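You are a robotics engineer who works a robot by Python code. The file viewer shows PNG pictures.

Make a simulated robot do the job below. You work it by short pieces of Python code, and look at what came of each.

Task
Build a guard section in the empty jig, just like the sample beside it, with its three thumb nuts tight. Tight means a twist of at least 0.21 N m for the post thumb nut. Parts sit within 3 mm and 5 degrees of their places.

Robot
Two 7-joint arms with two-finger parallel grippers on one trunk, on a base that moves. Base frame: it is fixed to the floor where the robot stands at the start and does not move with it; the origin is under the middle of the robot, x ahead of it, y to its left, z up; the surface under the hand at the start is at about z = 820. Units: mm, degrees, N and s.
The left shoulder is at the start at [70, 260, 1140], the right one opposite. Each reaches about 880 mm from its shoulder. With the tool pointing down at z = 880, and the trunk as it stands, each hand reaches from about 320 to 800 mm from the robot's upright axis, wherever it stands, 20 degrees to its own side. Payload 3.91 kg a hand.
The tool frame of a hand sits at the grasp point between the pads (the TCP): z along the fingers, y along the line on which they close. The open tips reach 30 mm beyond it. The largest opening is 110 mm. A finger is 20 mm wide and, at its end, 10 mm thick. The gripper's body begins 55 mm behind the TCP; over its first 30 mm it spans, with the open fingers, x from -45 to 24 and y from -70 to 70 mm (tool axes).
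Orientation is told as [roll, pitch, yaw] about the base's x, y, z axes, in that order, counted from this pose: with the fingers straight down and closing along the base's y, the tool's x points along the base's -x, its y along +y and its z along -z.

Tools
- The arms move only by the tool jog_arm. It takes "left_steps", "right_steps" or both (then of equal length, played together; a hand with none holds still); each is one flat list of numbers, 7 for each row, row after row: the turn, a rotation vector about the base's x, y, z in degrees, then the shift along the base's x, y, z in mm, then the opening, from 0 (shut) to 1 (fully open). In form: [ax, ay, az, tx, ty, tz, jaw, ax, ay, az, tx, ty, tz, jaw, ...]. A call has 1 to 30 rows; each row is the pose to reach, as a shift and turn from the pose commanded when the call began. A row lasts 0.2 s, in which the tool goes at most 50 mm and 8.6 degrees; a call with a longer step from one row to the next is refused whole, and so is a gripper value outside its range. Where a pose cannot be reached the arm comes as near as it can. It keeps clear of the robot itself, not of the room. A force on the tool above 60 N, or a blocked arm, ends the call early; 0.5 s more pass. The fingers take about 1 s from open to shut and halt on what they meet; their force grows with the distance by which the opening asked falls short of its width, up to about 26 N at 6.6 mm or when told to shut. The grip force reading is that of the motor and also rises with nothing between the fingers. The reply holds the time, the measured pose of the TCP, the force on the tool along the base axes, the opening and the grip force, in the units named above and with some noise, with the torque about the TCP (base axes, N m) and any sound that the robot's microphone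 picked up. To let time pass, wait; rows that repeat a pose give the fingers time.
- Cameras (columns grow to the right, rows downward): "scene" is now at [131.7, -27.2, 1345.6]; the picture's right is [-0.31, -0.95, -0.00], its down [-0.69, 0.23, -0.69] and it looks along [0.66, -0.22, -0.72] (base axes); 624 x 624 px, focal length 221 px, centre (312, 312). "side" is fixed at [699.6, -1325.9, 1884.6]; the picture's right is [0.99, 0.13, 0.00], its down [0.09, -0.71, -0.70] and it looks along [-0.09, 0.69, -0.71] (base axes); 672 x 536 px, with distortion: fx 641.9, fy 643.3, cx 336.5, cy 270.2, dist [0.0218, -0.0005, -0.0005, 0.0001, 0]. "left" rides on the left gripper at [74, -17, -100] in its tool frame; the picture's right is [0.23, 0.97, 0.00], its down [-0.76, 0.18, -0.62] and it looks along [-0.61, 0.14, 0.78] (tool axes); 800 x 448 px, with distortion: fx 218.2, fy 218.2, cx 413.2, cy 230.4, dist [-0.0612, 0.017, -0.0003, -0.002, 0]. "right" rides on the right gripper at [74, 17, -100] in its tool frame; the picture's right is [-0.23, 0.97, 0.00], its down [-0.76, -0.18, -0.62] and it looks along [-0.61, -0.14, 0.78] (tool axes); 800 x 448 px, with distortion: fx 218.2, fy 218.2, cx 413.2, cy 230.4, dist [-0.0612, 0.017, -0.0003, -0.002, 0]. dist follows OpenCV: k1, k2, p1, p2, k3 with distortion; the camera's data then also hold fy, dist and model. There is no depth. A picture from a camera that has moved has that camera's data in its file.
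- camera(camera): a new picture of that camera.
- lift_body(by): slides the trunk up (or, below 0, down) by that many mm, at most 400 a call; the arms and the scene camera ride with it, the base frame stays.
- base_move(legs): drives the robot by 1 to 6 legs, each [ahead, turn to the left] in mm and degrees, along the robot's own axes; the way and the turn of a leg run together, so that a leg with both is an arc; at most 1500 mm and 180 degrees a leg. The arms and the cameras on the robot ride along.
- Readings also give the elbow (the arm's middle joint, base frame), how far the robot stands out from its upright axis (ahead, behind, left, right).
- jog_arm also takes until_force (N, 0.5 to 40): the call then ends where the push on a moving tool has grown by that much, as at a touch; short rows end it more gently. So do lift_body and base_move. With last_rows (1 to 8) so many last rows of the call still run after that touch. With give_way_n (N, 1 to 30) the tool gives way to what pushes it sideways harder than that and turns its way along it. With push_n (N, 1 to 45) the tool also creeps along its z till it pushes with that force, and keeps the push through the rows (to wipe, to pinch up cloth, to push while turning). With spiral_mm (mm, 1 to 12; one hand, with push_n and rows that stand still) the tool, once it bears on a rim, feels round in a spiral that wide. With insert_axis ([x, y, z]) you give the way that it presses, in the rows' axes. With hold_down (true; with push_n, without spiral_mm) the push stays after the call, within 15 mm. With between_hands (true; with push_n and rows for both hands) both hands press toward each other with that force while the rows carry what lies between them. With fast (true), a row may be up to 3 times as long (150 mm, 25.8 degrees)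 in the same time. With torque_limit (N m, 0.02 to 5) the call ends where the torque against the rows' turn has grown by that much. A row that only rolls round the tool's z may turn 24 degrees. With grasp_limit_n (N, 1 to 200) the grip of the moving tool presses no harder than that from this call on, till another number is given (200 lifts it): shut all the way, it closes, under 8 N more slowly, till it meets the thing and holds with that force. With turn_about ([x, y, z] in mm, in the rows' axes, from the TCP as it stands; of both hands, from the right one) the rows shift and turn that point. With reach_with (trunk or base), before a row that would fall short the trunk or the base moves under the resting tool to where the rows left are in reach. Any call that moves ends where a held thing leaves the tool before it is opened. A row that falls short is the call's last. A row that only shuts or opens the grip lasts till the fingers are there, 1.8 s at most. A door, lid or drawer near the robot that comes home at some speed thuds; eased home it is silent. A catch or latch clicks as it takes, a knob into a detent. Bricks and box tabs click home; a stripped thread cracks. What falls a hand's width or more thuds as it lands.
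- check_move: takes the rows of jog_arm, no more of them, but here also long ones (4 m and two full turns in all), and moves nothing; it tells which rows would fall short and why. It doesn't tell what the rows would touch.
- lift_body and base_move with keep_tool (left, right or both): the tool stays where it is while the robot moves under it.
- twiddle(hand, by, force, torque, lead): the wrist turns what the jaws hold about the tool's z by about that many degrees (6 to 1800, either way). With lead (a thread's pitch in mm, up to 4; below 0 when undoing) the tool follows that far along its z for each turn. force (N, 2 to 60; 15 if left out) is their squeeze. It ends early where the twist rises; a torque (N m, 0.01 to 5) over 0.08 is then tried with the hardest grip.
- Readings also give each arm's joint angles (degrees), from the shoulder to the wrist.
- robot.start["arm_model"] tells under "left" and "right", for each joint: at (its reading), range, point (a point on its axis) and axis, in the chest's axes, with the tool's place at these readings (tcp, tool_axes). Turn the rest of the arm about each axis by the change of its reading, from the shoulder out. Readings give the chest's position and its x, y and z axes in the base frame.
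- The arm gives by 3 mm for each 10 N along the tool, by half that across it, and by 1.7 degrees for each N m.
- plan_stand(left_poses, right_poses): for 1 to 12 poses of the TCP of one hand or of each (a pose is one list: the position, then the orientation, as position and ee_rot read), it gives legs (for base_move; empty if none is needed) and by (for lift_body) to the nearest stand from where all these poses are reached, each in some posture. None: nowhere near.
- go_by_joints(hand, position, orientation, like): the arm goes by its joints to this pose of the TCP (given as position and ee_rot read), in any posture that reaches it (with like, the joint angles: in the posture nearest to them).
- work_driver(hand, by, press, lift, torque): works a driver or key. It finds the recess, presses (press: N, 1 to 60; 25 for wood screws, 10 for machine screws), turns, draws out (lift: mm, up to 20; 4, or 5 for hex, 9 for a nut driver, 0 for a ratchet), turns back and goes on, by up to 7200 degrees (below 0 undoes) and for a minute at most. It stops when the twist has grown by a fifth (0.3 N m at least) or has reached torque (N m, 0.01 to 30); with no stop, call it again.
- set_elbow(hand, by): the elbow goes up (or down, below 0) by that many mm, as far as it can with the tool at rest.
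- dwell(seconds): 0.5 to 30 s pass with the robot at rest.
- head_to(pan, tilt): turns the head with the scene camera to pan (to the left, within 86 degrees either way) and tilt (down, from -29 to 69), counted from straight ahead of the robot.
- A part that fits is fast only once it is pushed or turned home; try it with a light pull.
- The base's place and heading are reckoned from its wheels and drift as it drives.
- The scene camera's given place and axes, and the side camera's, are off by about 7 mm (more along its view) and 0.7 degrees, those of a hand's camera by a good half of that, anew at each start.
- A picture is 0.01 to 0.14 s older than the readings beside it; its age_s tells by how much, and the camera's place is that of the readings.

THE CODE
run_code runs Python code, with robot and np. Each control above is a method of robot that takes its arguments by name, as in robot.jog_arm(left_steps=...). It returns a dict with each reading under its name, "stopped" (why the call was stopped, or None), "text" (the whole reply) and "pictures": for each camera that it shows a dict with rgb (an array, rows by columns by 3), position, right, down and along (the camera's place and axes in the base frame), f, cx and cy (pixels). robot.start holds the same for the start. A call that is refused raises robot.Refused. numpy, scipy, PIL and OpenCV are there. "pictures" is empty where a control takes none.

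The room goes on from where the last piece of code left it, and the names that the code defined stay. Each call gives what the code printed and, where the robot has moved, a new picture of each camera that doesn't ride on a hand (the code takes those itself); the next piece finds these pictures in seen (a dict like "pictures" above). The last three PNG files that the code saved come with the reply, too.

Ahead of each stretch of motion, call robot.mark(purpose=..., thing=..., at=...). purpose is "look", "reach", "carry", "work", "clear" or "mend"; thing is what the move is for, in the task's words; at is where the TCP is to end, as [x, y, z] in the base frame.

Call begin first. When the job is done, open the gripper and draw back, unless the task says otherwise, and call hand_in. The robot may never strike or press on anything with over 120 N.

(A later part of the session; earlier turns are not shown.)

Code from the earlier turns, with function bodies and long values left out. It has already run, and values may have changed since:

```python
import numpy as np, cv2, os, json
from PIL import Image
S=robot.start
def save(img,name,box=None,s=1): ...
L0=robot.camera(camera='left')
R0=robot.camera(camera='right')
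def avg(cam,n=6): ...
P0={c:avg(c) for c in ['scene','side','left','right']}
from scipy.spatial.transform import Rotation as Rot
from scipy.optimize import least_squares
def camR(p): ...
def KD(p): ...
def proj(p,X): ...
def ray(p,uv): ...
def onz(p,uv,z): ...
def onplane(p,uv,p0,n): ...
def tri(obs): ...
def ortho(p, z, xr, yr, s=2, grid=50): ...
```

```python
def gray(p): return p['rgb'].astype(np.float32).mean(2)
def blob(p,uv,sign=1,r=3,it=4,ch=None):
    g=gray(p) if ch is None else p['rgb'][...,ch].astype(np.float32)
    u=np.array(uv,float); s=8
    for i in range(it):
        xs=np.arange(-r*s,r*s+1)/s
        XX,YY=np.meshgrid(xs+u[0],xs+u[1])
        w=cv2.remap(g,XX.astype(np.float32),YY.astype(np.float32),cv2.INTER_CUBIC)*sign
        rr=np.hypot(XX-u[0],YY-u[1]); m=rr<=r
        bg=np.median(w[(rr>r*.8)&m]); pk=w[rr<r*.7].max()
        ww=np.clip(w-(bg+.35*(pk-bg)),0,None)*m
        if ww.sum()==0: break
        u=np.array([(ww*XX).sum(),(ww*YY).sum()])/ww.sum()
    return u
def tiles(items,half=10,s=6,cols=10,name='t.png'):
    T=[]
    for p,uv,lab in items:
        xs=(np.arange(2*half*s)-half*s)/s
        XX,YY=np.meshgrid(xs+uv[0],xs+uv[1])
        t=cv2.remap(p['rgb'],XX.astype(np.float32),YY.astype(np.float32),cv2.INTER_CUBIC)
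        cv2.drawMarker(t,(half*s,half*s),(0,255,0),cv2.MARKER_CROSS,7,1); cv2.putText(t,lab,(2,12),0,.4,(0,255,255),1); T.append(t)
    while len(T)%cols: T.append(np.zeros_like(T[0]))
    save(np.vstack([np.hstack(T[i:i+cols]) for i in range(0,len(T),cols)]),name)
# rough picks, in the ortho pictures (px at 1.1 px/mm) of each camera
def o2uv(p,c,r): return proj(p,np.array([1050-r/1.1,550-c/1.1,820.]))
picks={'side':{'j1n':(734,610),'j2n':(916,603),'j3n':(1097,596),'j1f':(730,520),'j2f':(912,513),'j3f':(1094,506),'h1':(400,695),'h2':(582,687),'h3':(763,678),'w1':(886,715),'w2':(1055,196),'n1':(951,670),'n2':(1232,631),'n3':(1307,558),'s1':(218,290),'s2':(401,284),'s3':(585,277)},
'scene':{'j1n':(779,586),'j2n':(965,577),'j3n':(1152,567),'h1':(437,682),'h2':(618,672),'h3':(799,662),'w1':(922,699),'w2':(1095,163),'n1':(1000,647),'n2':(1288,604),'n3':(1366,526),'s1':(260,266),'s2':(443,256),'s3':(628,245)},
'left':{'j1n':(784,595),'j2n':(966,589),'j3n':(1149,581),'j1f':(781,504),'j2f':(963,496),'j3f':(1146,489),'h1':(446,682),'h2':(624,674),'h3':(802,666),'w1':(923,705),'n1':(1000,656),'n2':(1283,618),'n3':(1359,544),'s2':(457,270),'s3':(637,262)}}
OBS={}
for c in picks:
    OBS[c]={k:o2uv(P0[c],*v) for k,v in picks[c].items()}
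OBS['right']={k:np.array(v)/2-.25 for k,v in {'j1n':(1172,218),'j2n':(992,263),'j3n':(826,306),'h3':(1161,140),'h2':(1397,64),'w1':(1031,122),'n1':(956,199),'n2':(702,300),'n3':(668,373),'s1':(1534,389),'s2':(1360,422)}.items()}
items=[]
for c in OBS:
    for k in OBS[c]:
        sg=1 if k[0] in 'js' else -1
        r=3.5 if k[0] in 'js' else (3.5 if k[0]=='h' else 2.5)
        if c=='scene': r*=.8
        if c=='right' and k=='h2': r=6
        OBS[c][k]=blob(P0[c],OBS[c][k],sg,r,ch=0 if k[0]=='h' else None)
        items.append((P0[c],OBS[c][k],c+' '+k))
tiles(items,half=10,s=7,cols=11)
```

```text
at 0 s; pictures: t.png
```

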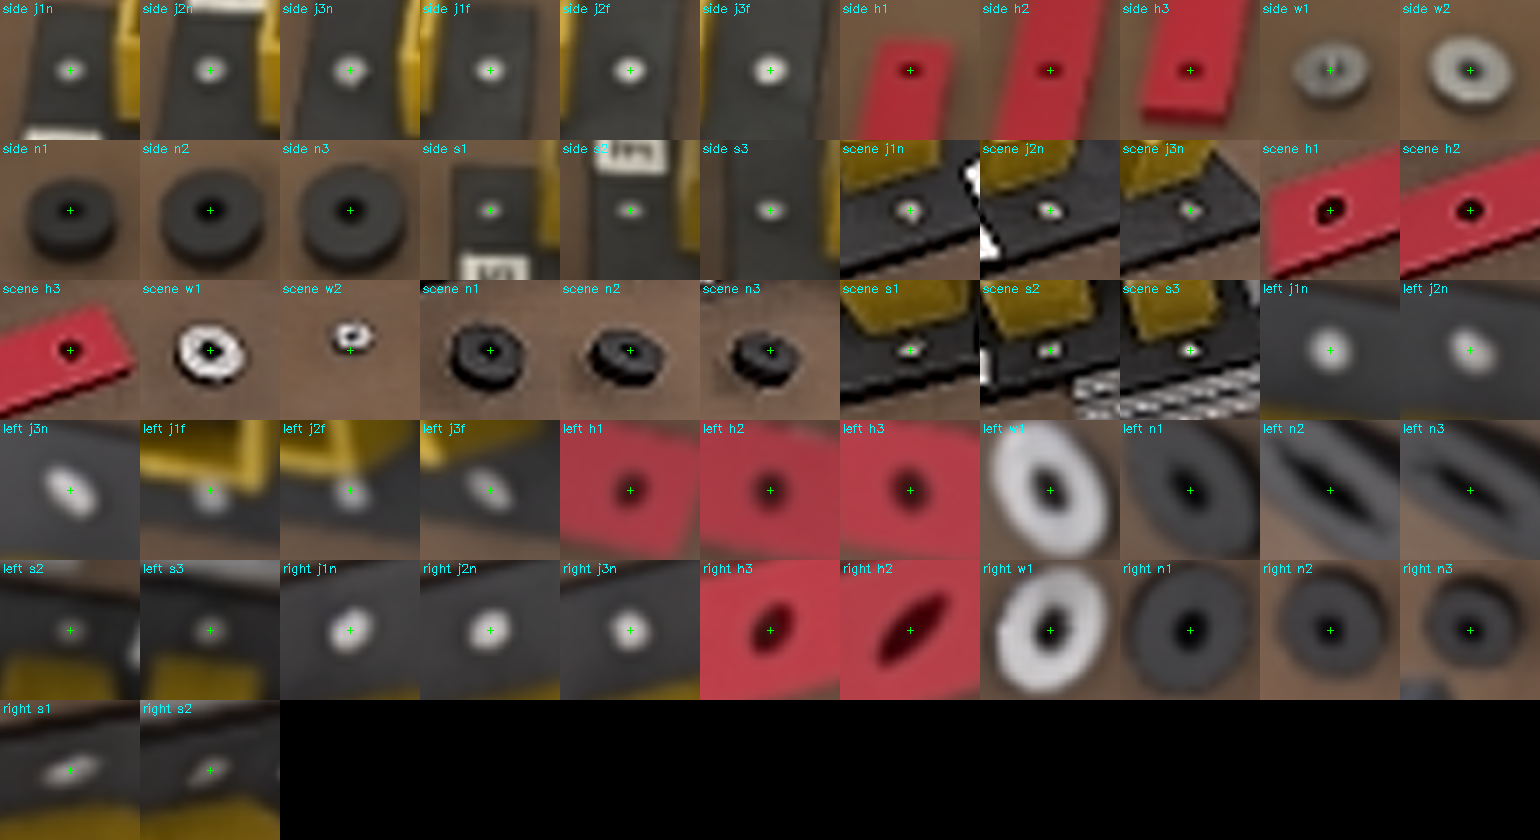

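```python
OBS['scene']['w2']=OBS['scene']['w2']+np.array([0.2,-2.0])
for k in ['j1f','j2f']: OBS['left'].pop(k,None)
def corr(p,d):
    # d: rotvec (deg) in camera axes, shift (mm) in camera axes
    q=dict(p); M=camR(p); M2=Rot.from_rotvec(np.radians(d[:3])).as_matrix().T@M
    q['right'],q['down'],q['along']=M2; q['position']=p['position']+M.T@np.array(d[3:6]); return q
cams=['scene','side','left','right']
names=sorted({k for c in OBS for k in OBS[c]})
X0=np.array([tri([(P0[c],OBS[c][k]) for c in cams if k in OBS[c]] )[0] if sum(k in OBS[c] for c in cams)>1 else onz(P0['side'],OBS['side'][k],835) for k in names])
sig={'scene':(.4,4.),'side':(.4,4.),'left':(.25,2.2),'right':(.25,2.2)}
def res(x):
    r=[];X=x[24:].reshape(-1,3)
    for i,c in enumerate(cams):
        d=x[6*i:6*i+6]; q=corr(P0[c],d)
        r+=list(d[:3]/sig[c][0])+list(d[3:]/sig[c][1])
        for k,uv in OBS[c].items(): r+=list((proj(q,X[names.index(k)])-uv)/.2)
    for grp in ['js','h','n','w']:
        z=np.array([X[i,2] for i,k in enumerate(names) if k[0] in grp]); r+=list((z-z.mean())/.3)
    return np.array(r)
sol=least_squares(res,np.r_[np.zeros(24),X0.ravel()],loss='soft_l1')
CD={c:sol.x[6*i:6*i+6] for i,c in enumerate(cams)}
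for c in cams: print(c,CD[c])
PT={k:sol.x[24+3*i:27+3*i] for i,k in enumerate(names)}
Q0={c:corr(P0[c],CD[c]) for c in cams}
for k in names: print(k,PT[k],[np.round(proj(Q0[c],PT[k])-OBS[c][k],2) for c in cams if k in OBS[c]])
for a,b in [('j1n','j2n'),('j2n','j3n'),('h1','h2'),('h2','h3'),('s1','s2'),('s2','s3'),('j3n','j3f')]:
    d=PT[a]-PT[b]; print(a,b,np.linalg.norm(d),np.degrees(np.arctan2(-d[0],d[1])))
```

```text
scene [-0.51  0.05  0.55 -0.33  0.49  5.83]
side [-0.46 -0.04  0.13 -0.4  -0.25  1.04]
left [-0.05  0.34  0.28  4.57 -0.82 -5.59]
right [-0.03 -0.02 -0.02 -1.42  2.4   1.96]
h1 [424.28 149.96 828.16] [array([-0.11,  0.1 ]), array([0.11, 0.04]), array([-0.12, -0.05])]
h2 [431.12 -10.46 828.12] [array([0.05, 0.03]), array([-0.07,  0.02]), array([0.03, 0.19]), array([-0.03, -0.05])]
h3 [ 438.14 -170.77  827.94] [array([ 0.1 , -0.11]), array([0.05, 0.1 ]), array([-0.07,  0.03]), array([ 0.19, -0.06])]
j1f [ 580.32 -149.83  834.87] [array([0., 0.])]
j1n [ 499.99 -152.41  834.84] [array([-0.03, -0.04]), array([-0.03, -0.1 ]), array([ 0.03, -0.08]), array([-0.05,  0.06])]
j2f [ 586.38 -309.82  834.87] [array([0., 0.])]
j2n [ 505.78 -313.17  834.87] [array([-0.05, -0.07]), array([-0.09, -0.09]), array([0.06, 0.05]), array([-0.17, -0.03])]
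j3f [ 592.33 -470.54  834.84] [array([ 0.16, -0.06]), array([-0.03, -0.11])]
j3n [ 511.64 -473.45  834.9 ] [array([ 0.07, -0.05]), array([-0.19,  0.07]), array([0.04, 0.03]), array([0.07, 0.06])]
n1 [ 445.59 -342.94  834.2 ] [array([-0.09,  0.  ]), array([ 0.08, -0.02]), array([-0.07, -0.2 ]), array([0.07, 0.12])]
n2 [ 479.79 -591.97  834.26] [array([ 0.04, -0.11]), array([-0.02, -0.01]), array([0.  , 0.03]), array([-0.02, -0.06])]
n3 [ 544.57 -658.62  834.42] [array([-0.18,  0.15]), array([-0.03,  0.09]), array([-0.01, -0.02]), array([0.04, 0.05])]
s1 [783.9  299.11 834.69] [array([ 0.19, -0.11]), array([-0.02, -0.02]), array([0.09, 0.04])]
s2 [789.92 138.56 834.99] [array([-0.05,  0.01]), array([-0.1 , -0.01]), array([0.37, 0.09]), array([-0.43, -0.02])]
s3 [795.79 -22.63 834.97] [array([0.  , 0.05]), array([0.02, 0.11]), array([0.07, 0.01])]
w1 [ 403.6  -278.72  827.42] [array([0.02, 0.13]), array([ 0.11, -0.06]), array([-0.02,  0.04]), array([-0.04, -0.04])]
w2 [ 868.72 -430.38  827.37] [array([0.06, 0.  ]), array([ 0.02, -0.04])]
j1n j2n 160.86993681427802 2.06205718208319
j2n j3n 160.38458162049497 2.0941473114316627
h1 h2 160.56398461140037 2.44317754386711
h2 h3 160.46704480032832 2.5085841459154246
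s1 s2 160.66486861483455 2.1446447367294117
s2 s3 161.2985733831607 2.085500102189037
j3n j3f 80.73698458305543 92.06603073426245
at 0 s; pictures: none, as the robot has not moved
```

```python
def crop(p,box,s,name=None,step=10):
    x0,y0,x1,y1=box
    xs=np.arange((x1-x0)*s)/s+x0; ys=np.arange((y1-y0)*s)/s+y0
    XX,YY=np.meshgrid(xs,ys)
    im=cv2.remap(p['rgb'],XX.astype(np.float32),YY.astype(np.float32),cv2.INTER_CUBIC)
    if step:
        for x in range(int(np.ceil(x0/step)*step),int(x1),step):
            cv2.line(im,(int((x-x0)*s),0),(int((x-x0)*s),6),(0,255,0),1); cv2.putText(im,str(x),(int((x-x0)*s)+2,16),0,.35,(0,255,0),1)
        for y in range(int(np.ceil(y0/step)*step),int(y1),step):
            cv2.line(im,(0,int((y-y0)*s)),(6,int((y-y0)*s)),(0,255,0),1); cv2.putText(im,str(y),(8,int((y-y0)*s)+4),0,.35,(0,255,0),1)
    if name: save(im,name)
    return im
crop(P0['side'],(180,0,340,240),5,'a.png')
crop(P0['scene'],(140,0,320,280),4,'b.png')
crop(P0['scene'],(420,0,624,260),4,'c.png')
```

```text
at 0 s; pictures: a.png, b.png, c.png
```

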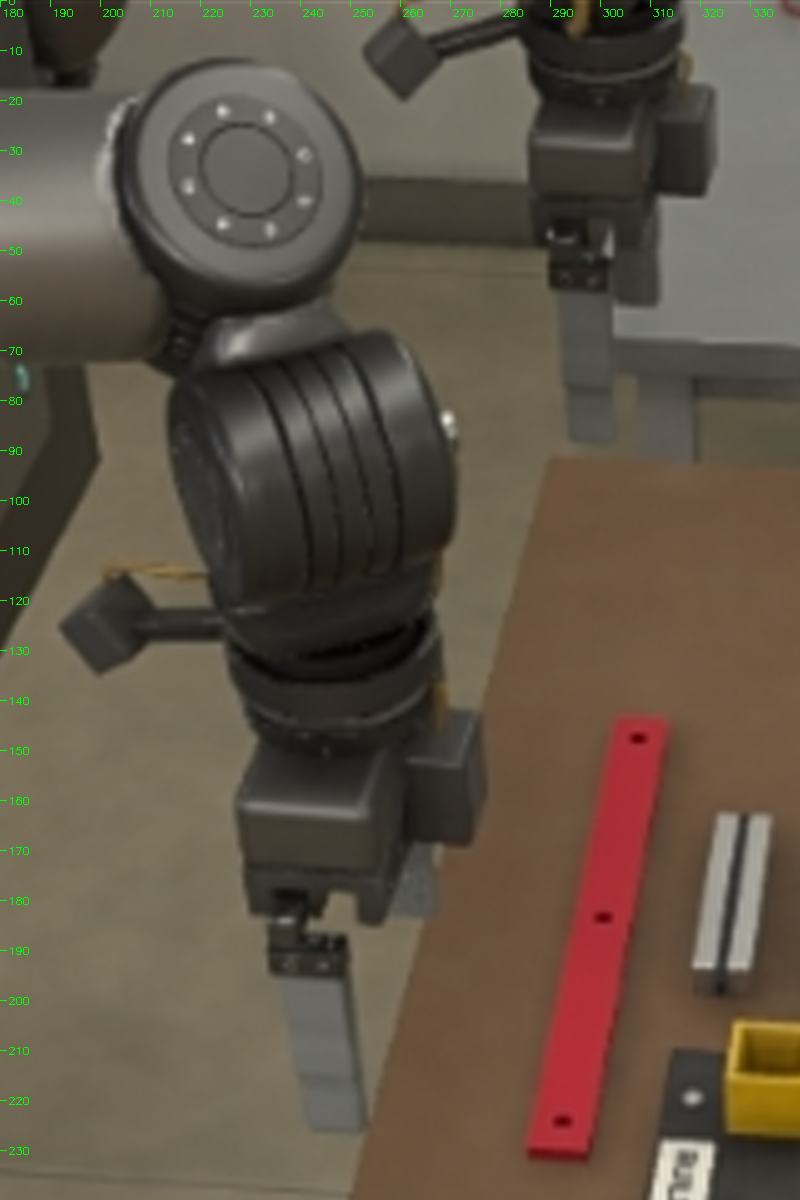

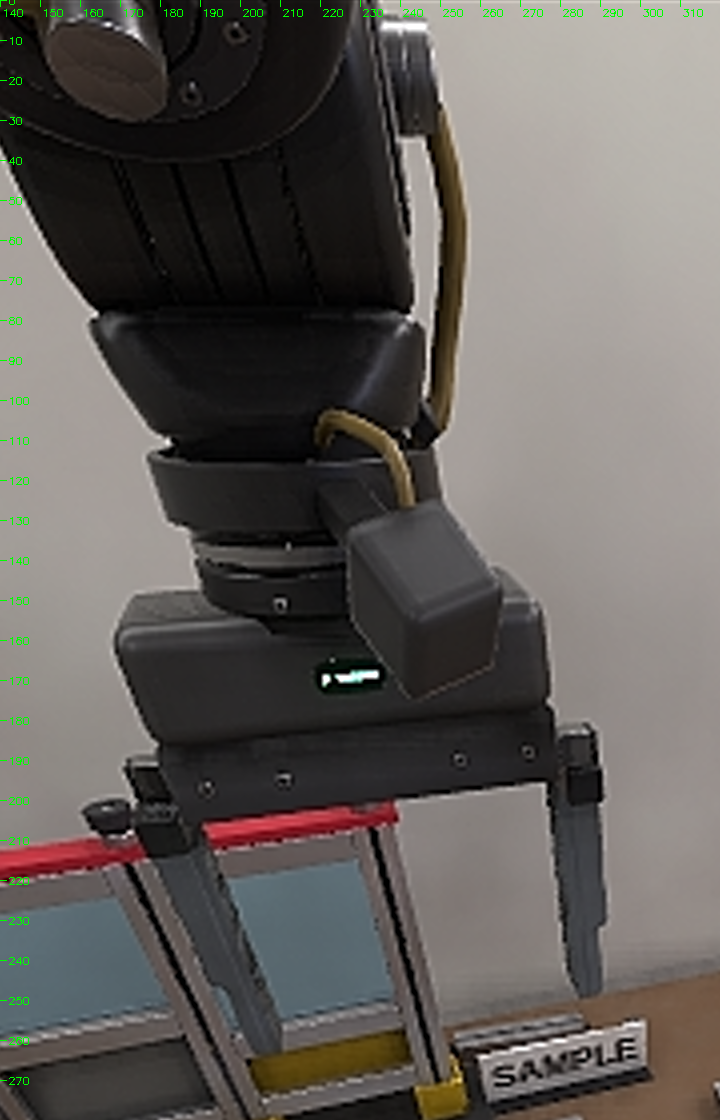

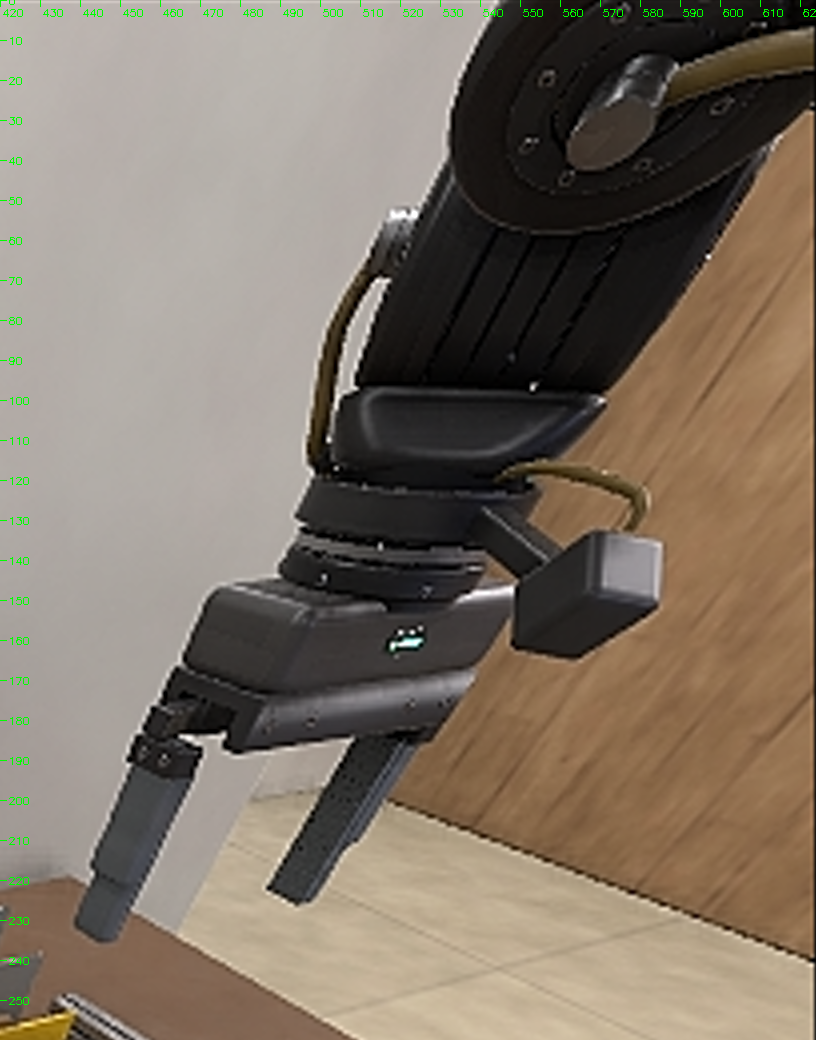

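```python
def planeview(p,o,eu,ev,ur,vr,s=3,grid=10,lab=20):
    # picture right = eu, up = ev
    us=np.arange(ur[0],ur[1],1/s); vs=np.arange(vr[1],vr[0],-1/s)
    U,V=np.meshgrid(us,vs); X=np.array(o)+U[...,None]*np.array(eu)+V[...,None]*np.array(ev)
    uv=proj(p,X).astype(np.float32)
    im=cv2.remap(p['rgb'],uv[...,0],uv[...,1],cv2.INTER_CUBIC)
    if grid:
        for u in np.arange(np.ceil(ur[0]/grid)*grid,ur[1],grid):
            for v in np.arange(np.ceil(vr[0]/grid)*grid,vr[1],grid):
                c=int(round((u-ur[0])*s)); r=int(round((vr[1]-v)*s))
                if r<im.shape[0] and c<im.shape[1]: im[max(r-1,0):r+1,max(c-1,0):c+1]=(0,255,0)
        for u in np.arange(np.ceil(ur[0]/lab)*lab,ur[1],lab): cv2.putText(im,'%g'%u,(int((u-ur[0])*s)-8,12),0,.35,(0,255,255),1)
        for v in np.arange(np.ceil(vr[0]/lab)*lab,vr[1],lab): cv2.putText(im,'%g'%v,(1,int((vr[1]-v)*s)+4),0,.35,(0,255,255),1)
    return im
a=np.radians(2.08); EU=np.array([np.sin(a),-np.cos(a),0]); EN=np.array([np.cos(a),np.sin(a),0]); EZ=np.array([0,0,1.])
SC=PT['s2']+EN*40.3; SC[2]=822
JC=PT['j2n']+EN*40.3; JC[2]=822
print(SC,JC)
im=planeview(Q0['scene'],SC-EN*15,EU,EZ,(-220,220),(-10,330),3); save(im,'a.png')
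im=planeview(Q0['right'],SC-EN*15,EU,EZ,(-220,220),(-10,330),3); save(im,'b.png')
im=planeview(Q0['side'],SC+EU*175.5,EN,EZ,(-70,70),(-10,330),3)
im2=planeview(Q0['side'],SC+EU*160.5,EN,EZ,(-70,70),(-10,330),3)
im3=planeview(Q0['side'],JC+EU*181,EN,EZ,(-70,70),(-10,330),3); save(np.hstack([im,im2,im3]),'c.png')
```

```text
[830.19 140.02 822.  ] [ 546.05 -311.71  822.  ]
at 0 s; pictures: a.png, b.png, c.png
```

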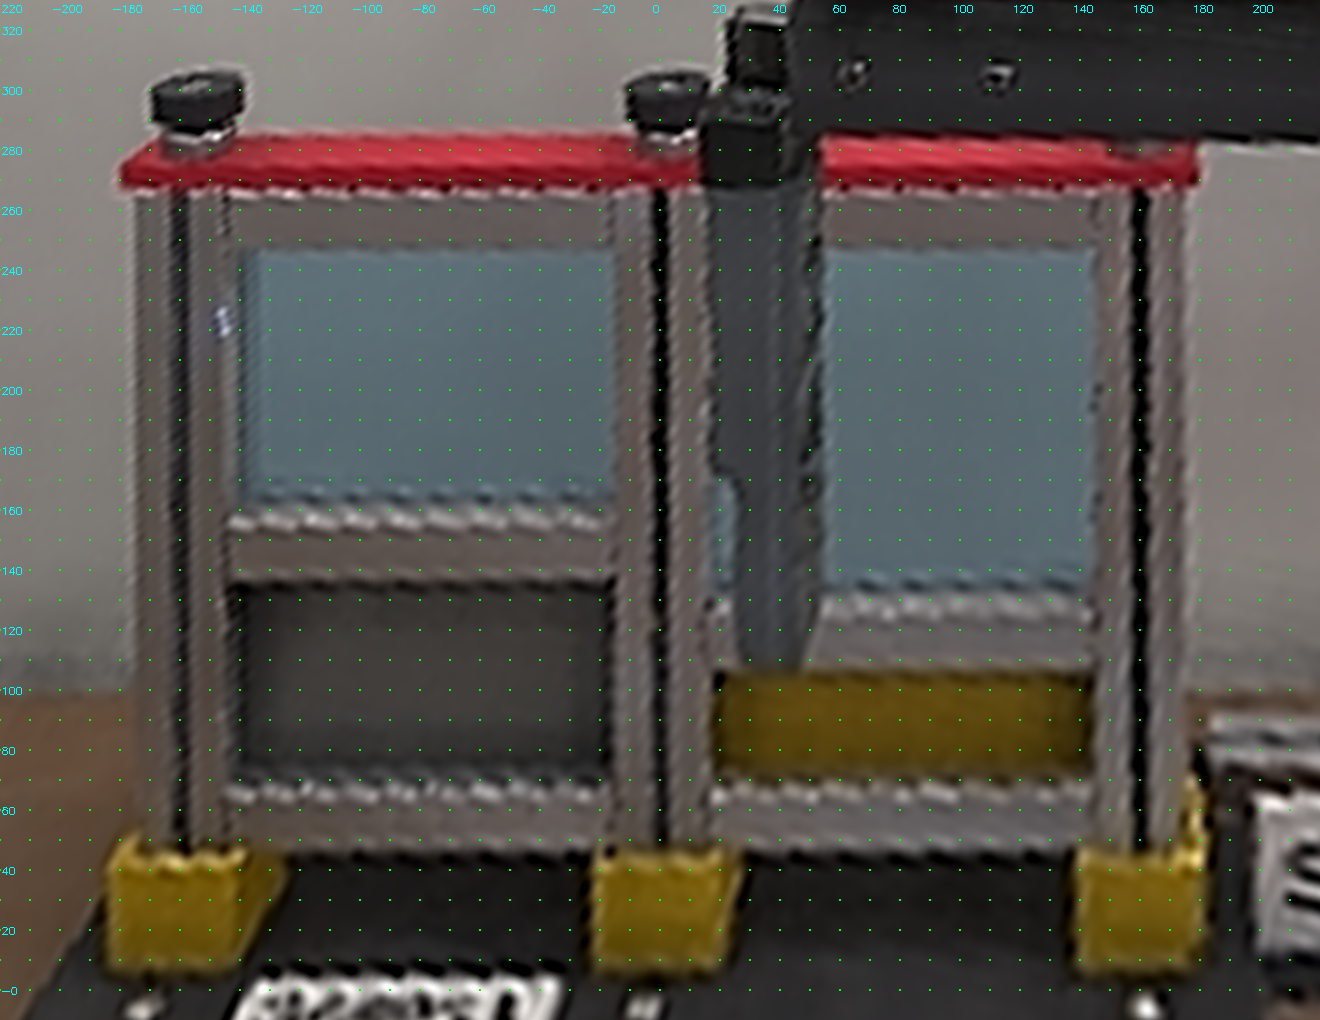

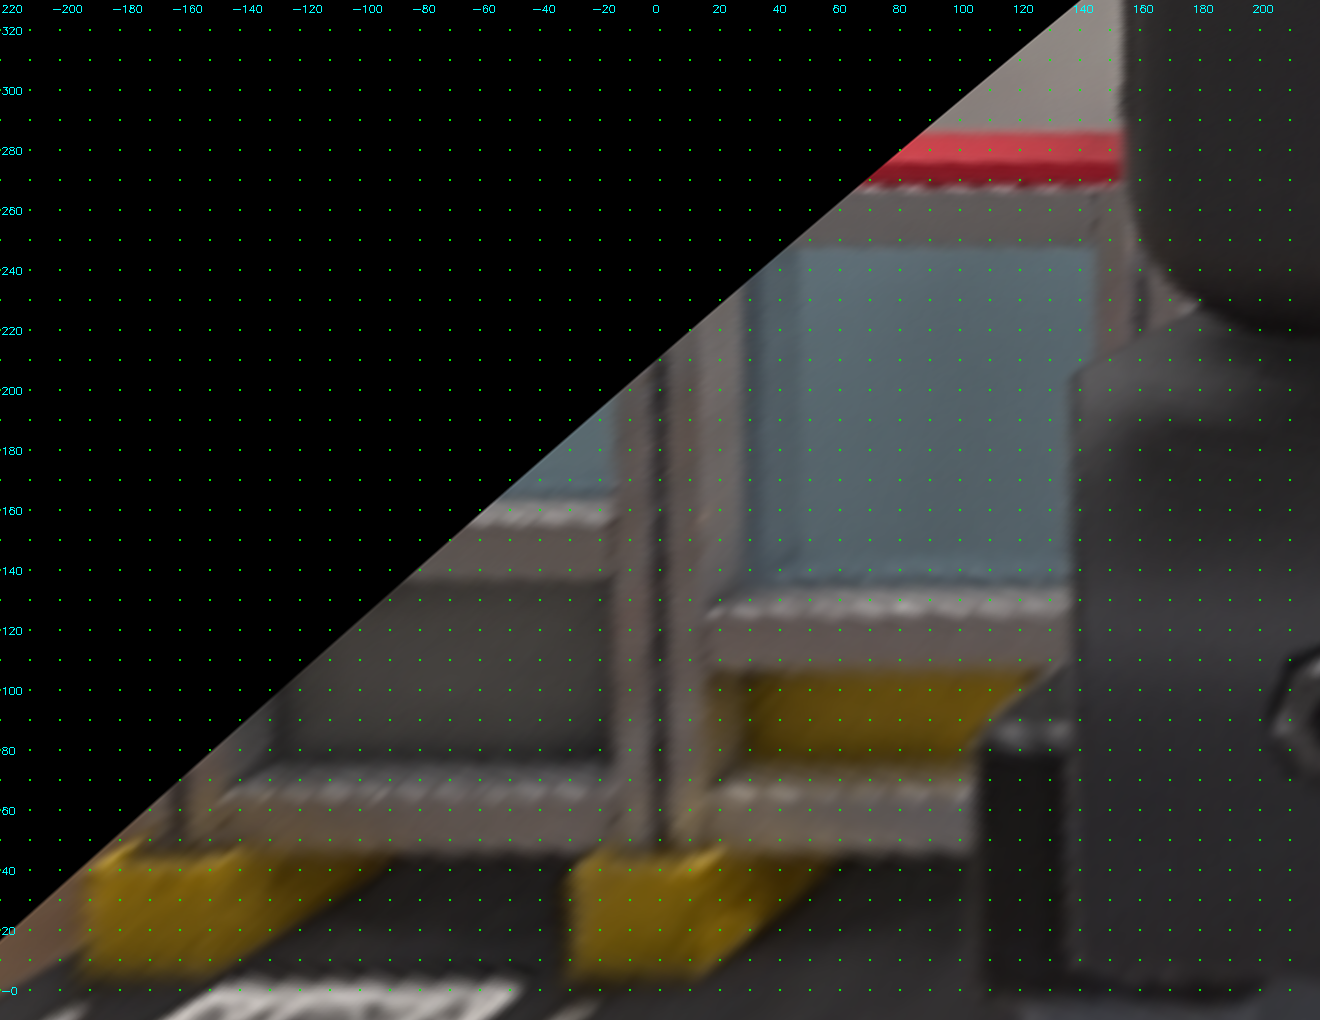

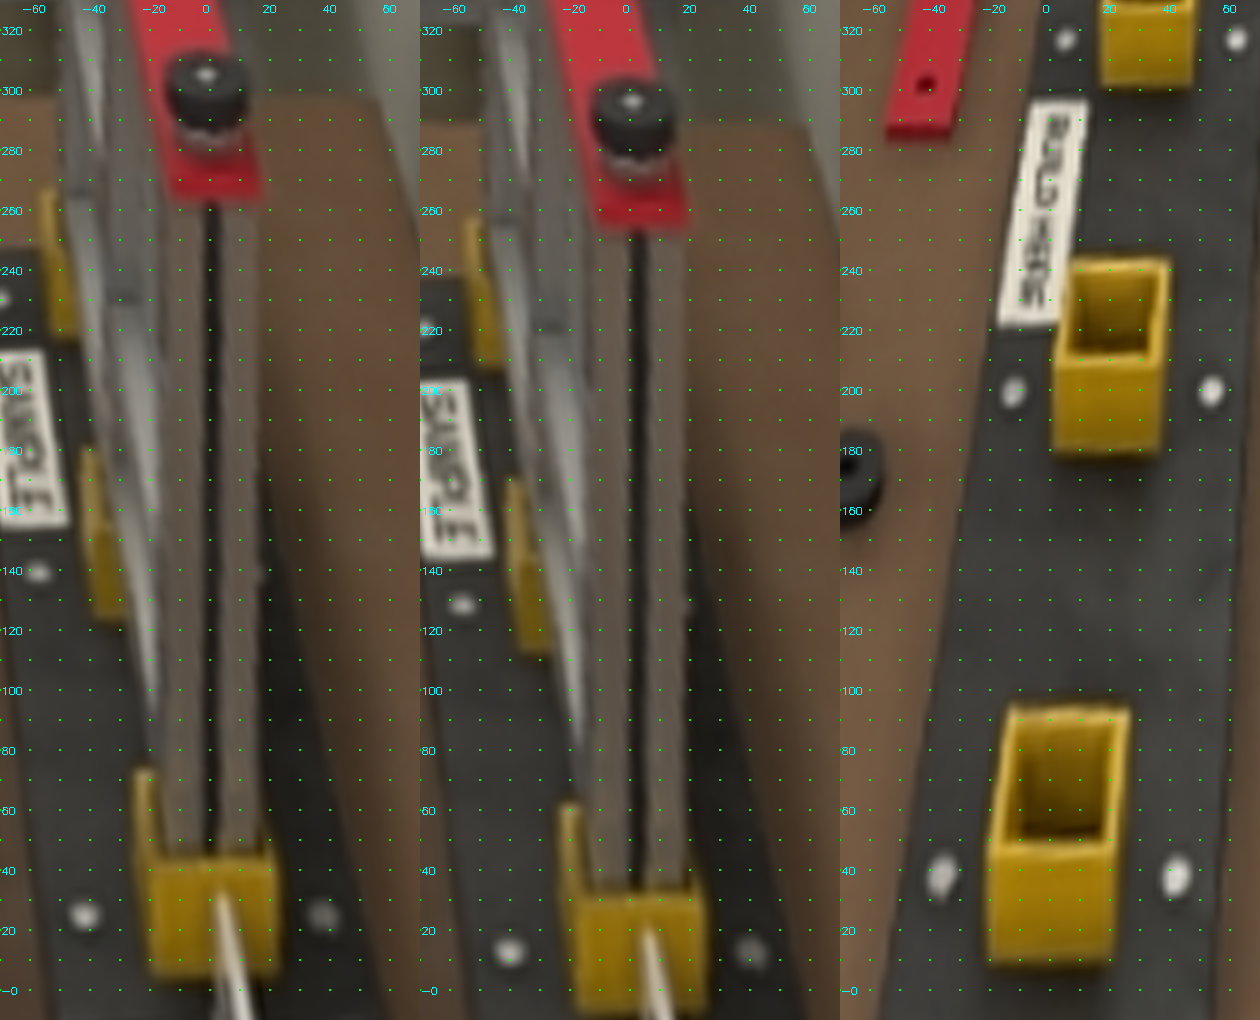

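```python
save(np.vstack([ortho(Q0[c],852,(630,790),(-200,300),3,10*2) for c in ['side','scene','left']]),'a.png')
save(np.vstack([ortho(Q0[c],841,(400,620),(-200,200),3,20) for c in ['side','left']]),'b.png')
save(np.hstack([ortho(Q0[c],852,(440,780),(-860,-700),3,20) for c in ['side','scene','right']]),'c.png')
```

```text
at 0 s; pictures: a.png, b.png, c.png
```

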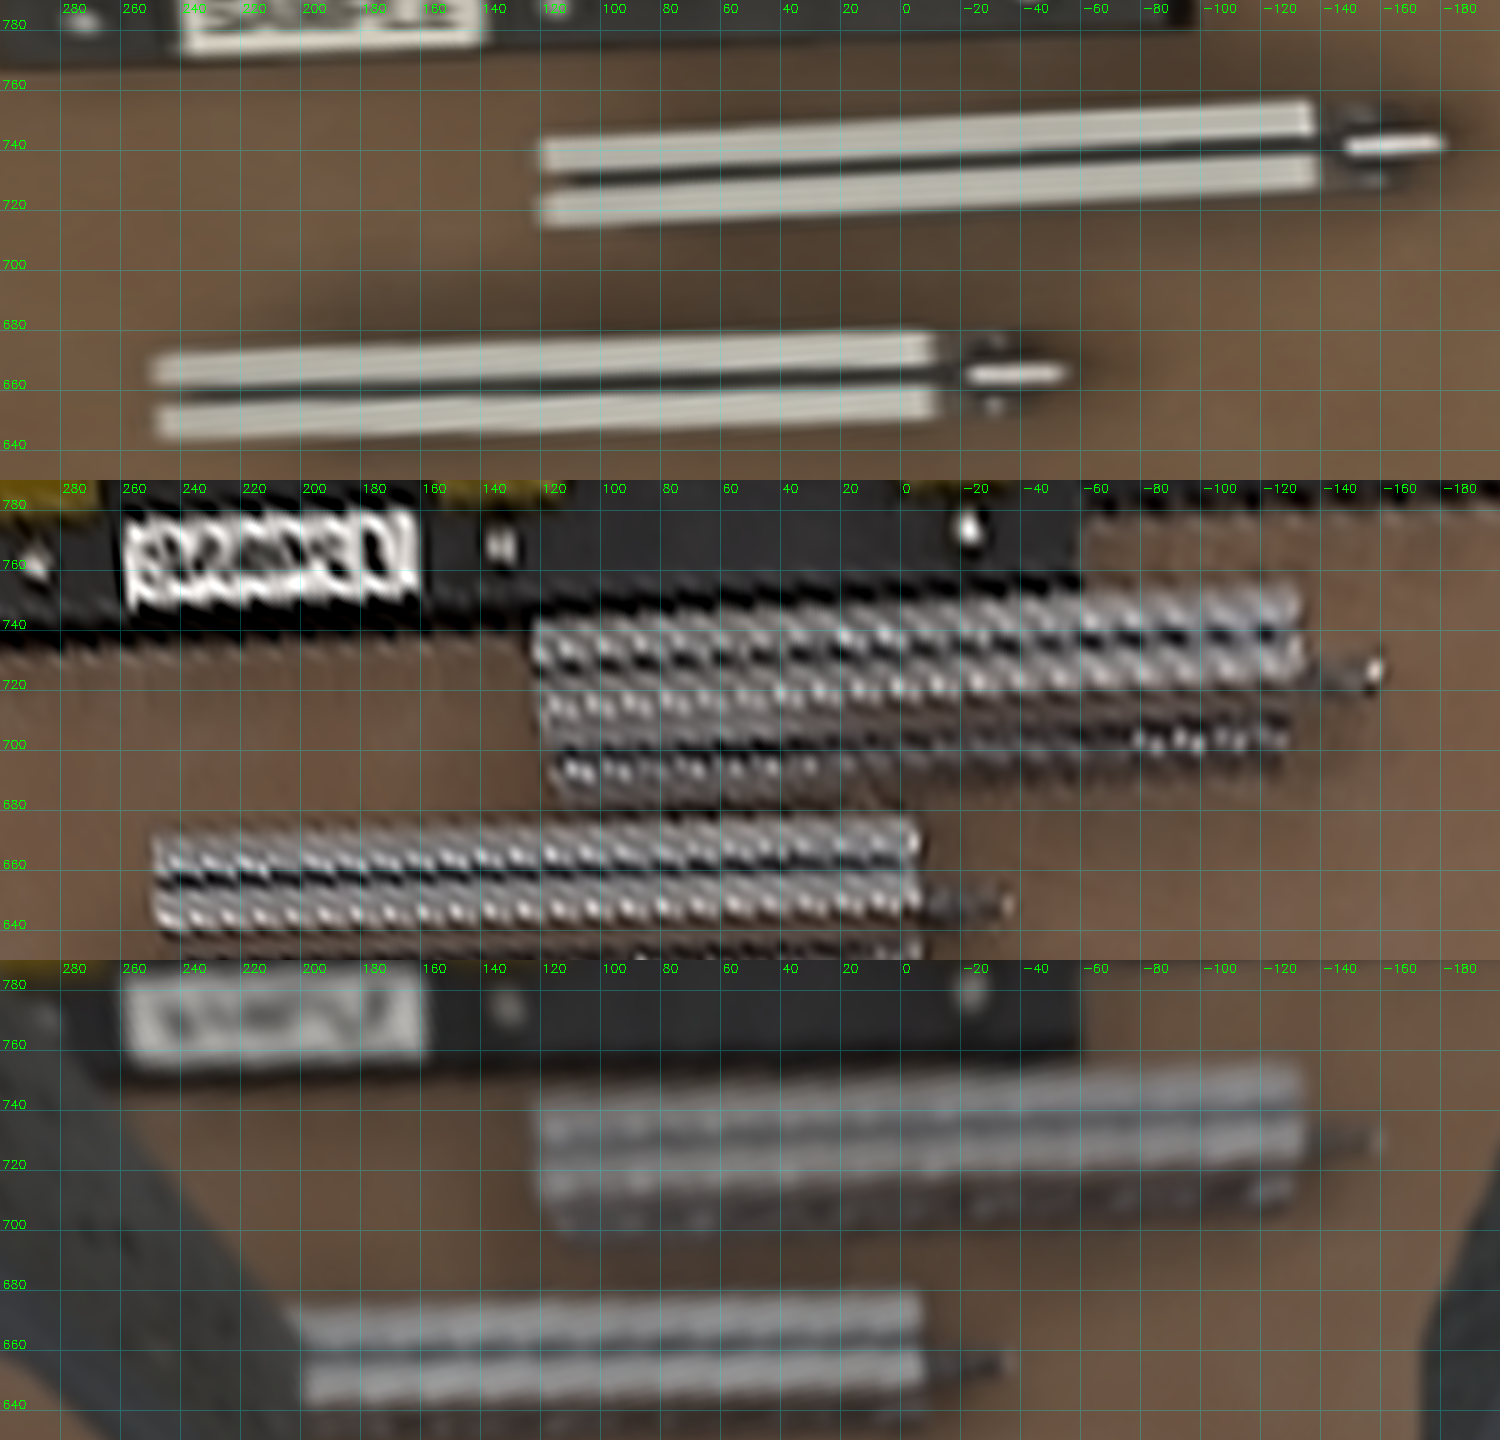

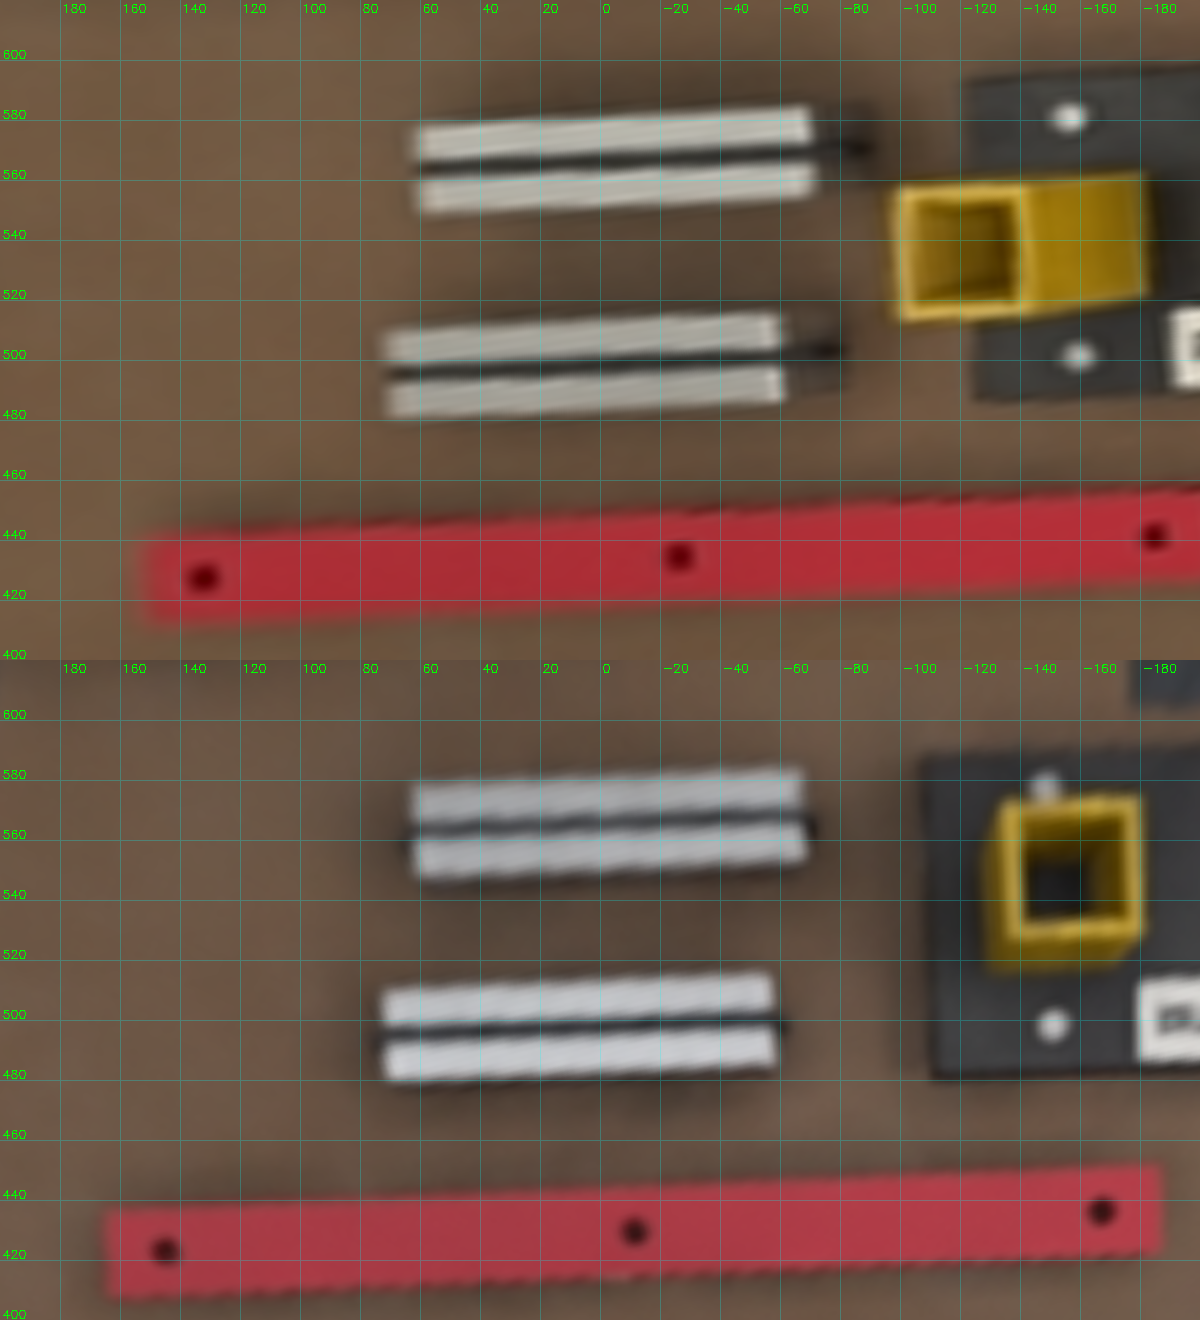

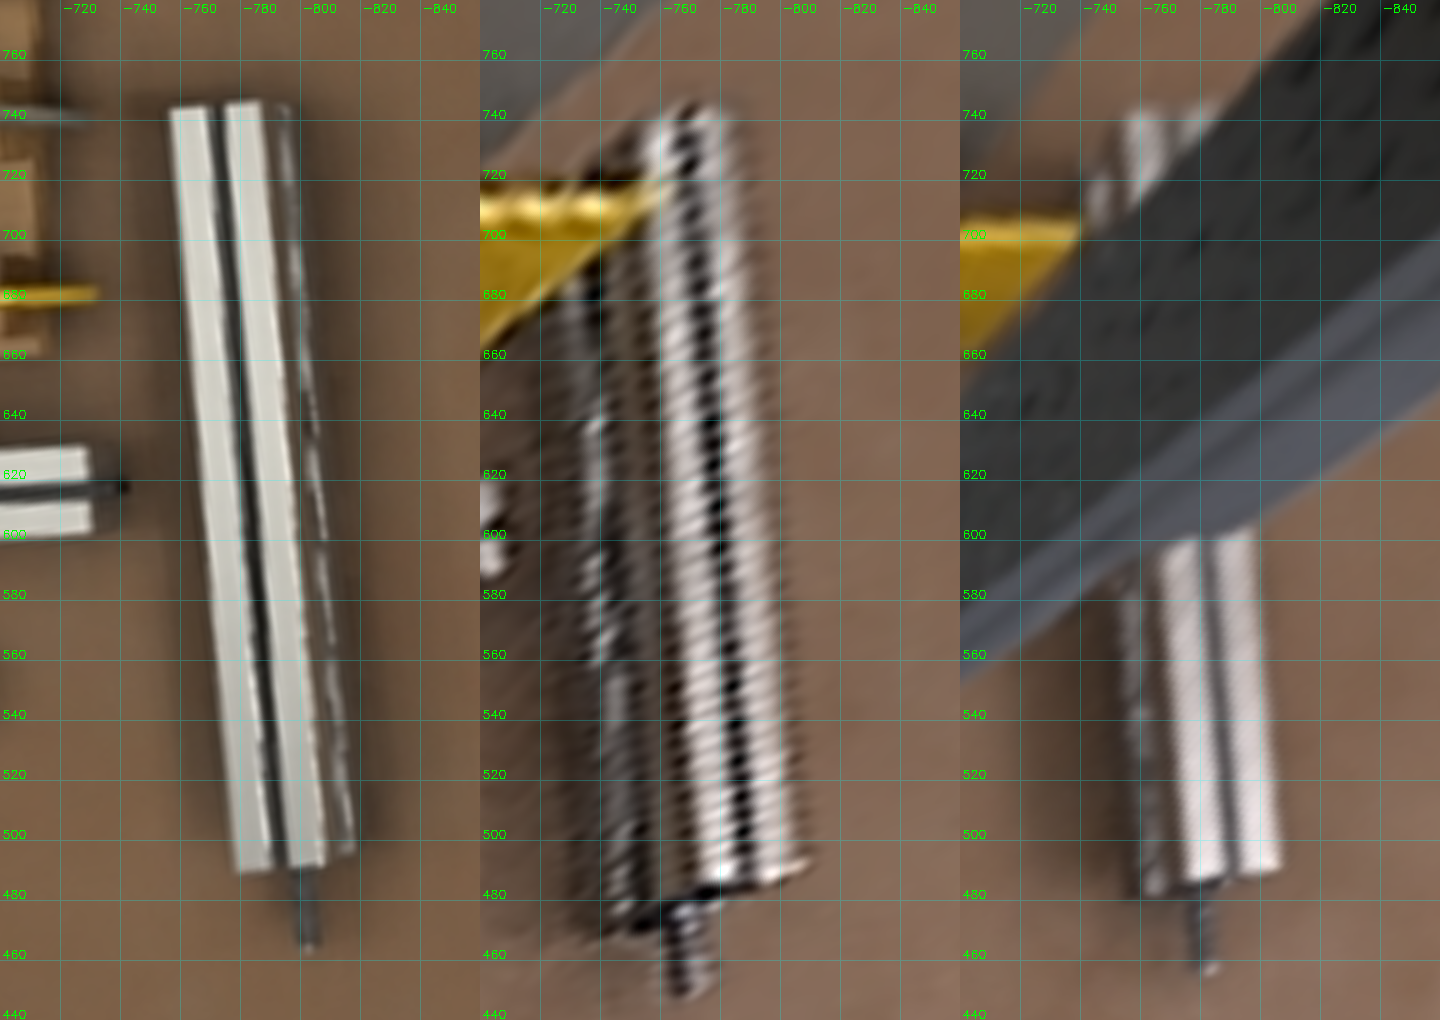

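```python
TZ=820.
for uv in [(498,92),(497,70)]: print('floor/wall',onz(Q0['side'],uv,0))
for uv in [(499.3,102),(525,277),(565,535),(288,92),(170,535)]: print('table edge',onz(Q0['side'],uv,820))
save(np.vstack([ortho(Q0[c],840,(590,960),(-760,0),2,20) for c in ['side','scene']]),'a.png')
crop(P0['side'],(0,0,260,430),3,'b.png',20)
ims=[]
for x0 in (681,745,808,872):
    o=np.array([x0,-655,820.])
    ims.append(np.hstack([planeview(Q0[c],o,EU,EZ,(-100,100),(-10,170),2) for c in ['scene','left','right']]))
save(np.vstack(ims),'c.png')
```

```text
floor/wall [1173.21 1955.05    0.  ]
floor/wall [1177.7  2198.35    0.  ]
table edge [968.33 469.2  820.  ]
table edge [ 993.03 -271.9   820.  ]
table edge [1014.08 -855.77  820.  ]
table edge [313.58 446.66 820.  ]
table edge [ 370.65 -939.15  820.  ]
at 0 s; pictures: a.png, b.png, c.png
```

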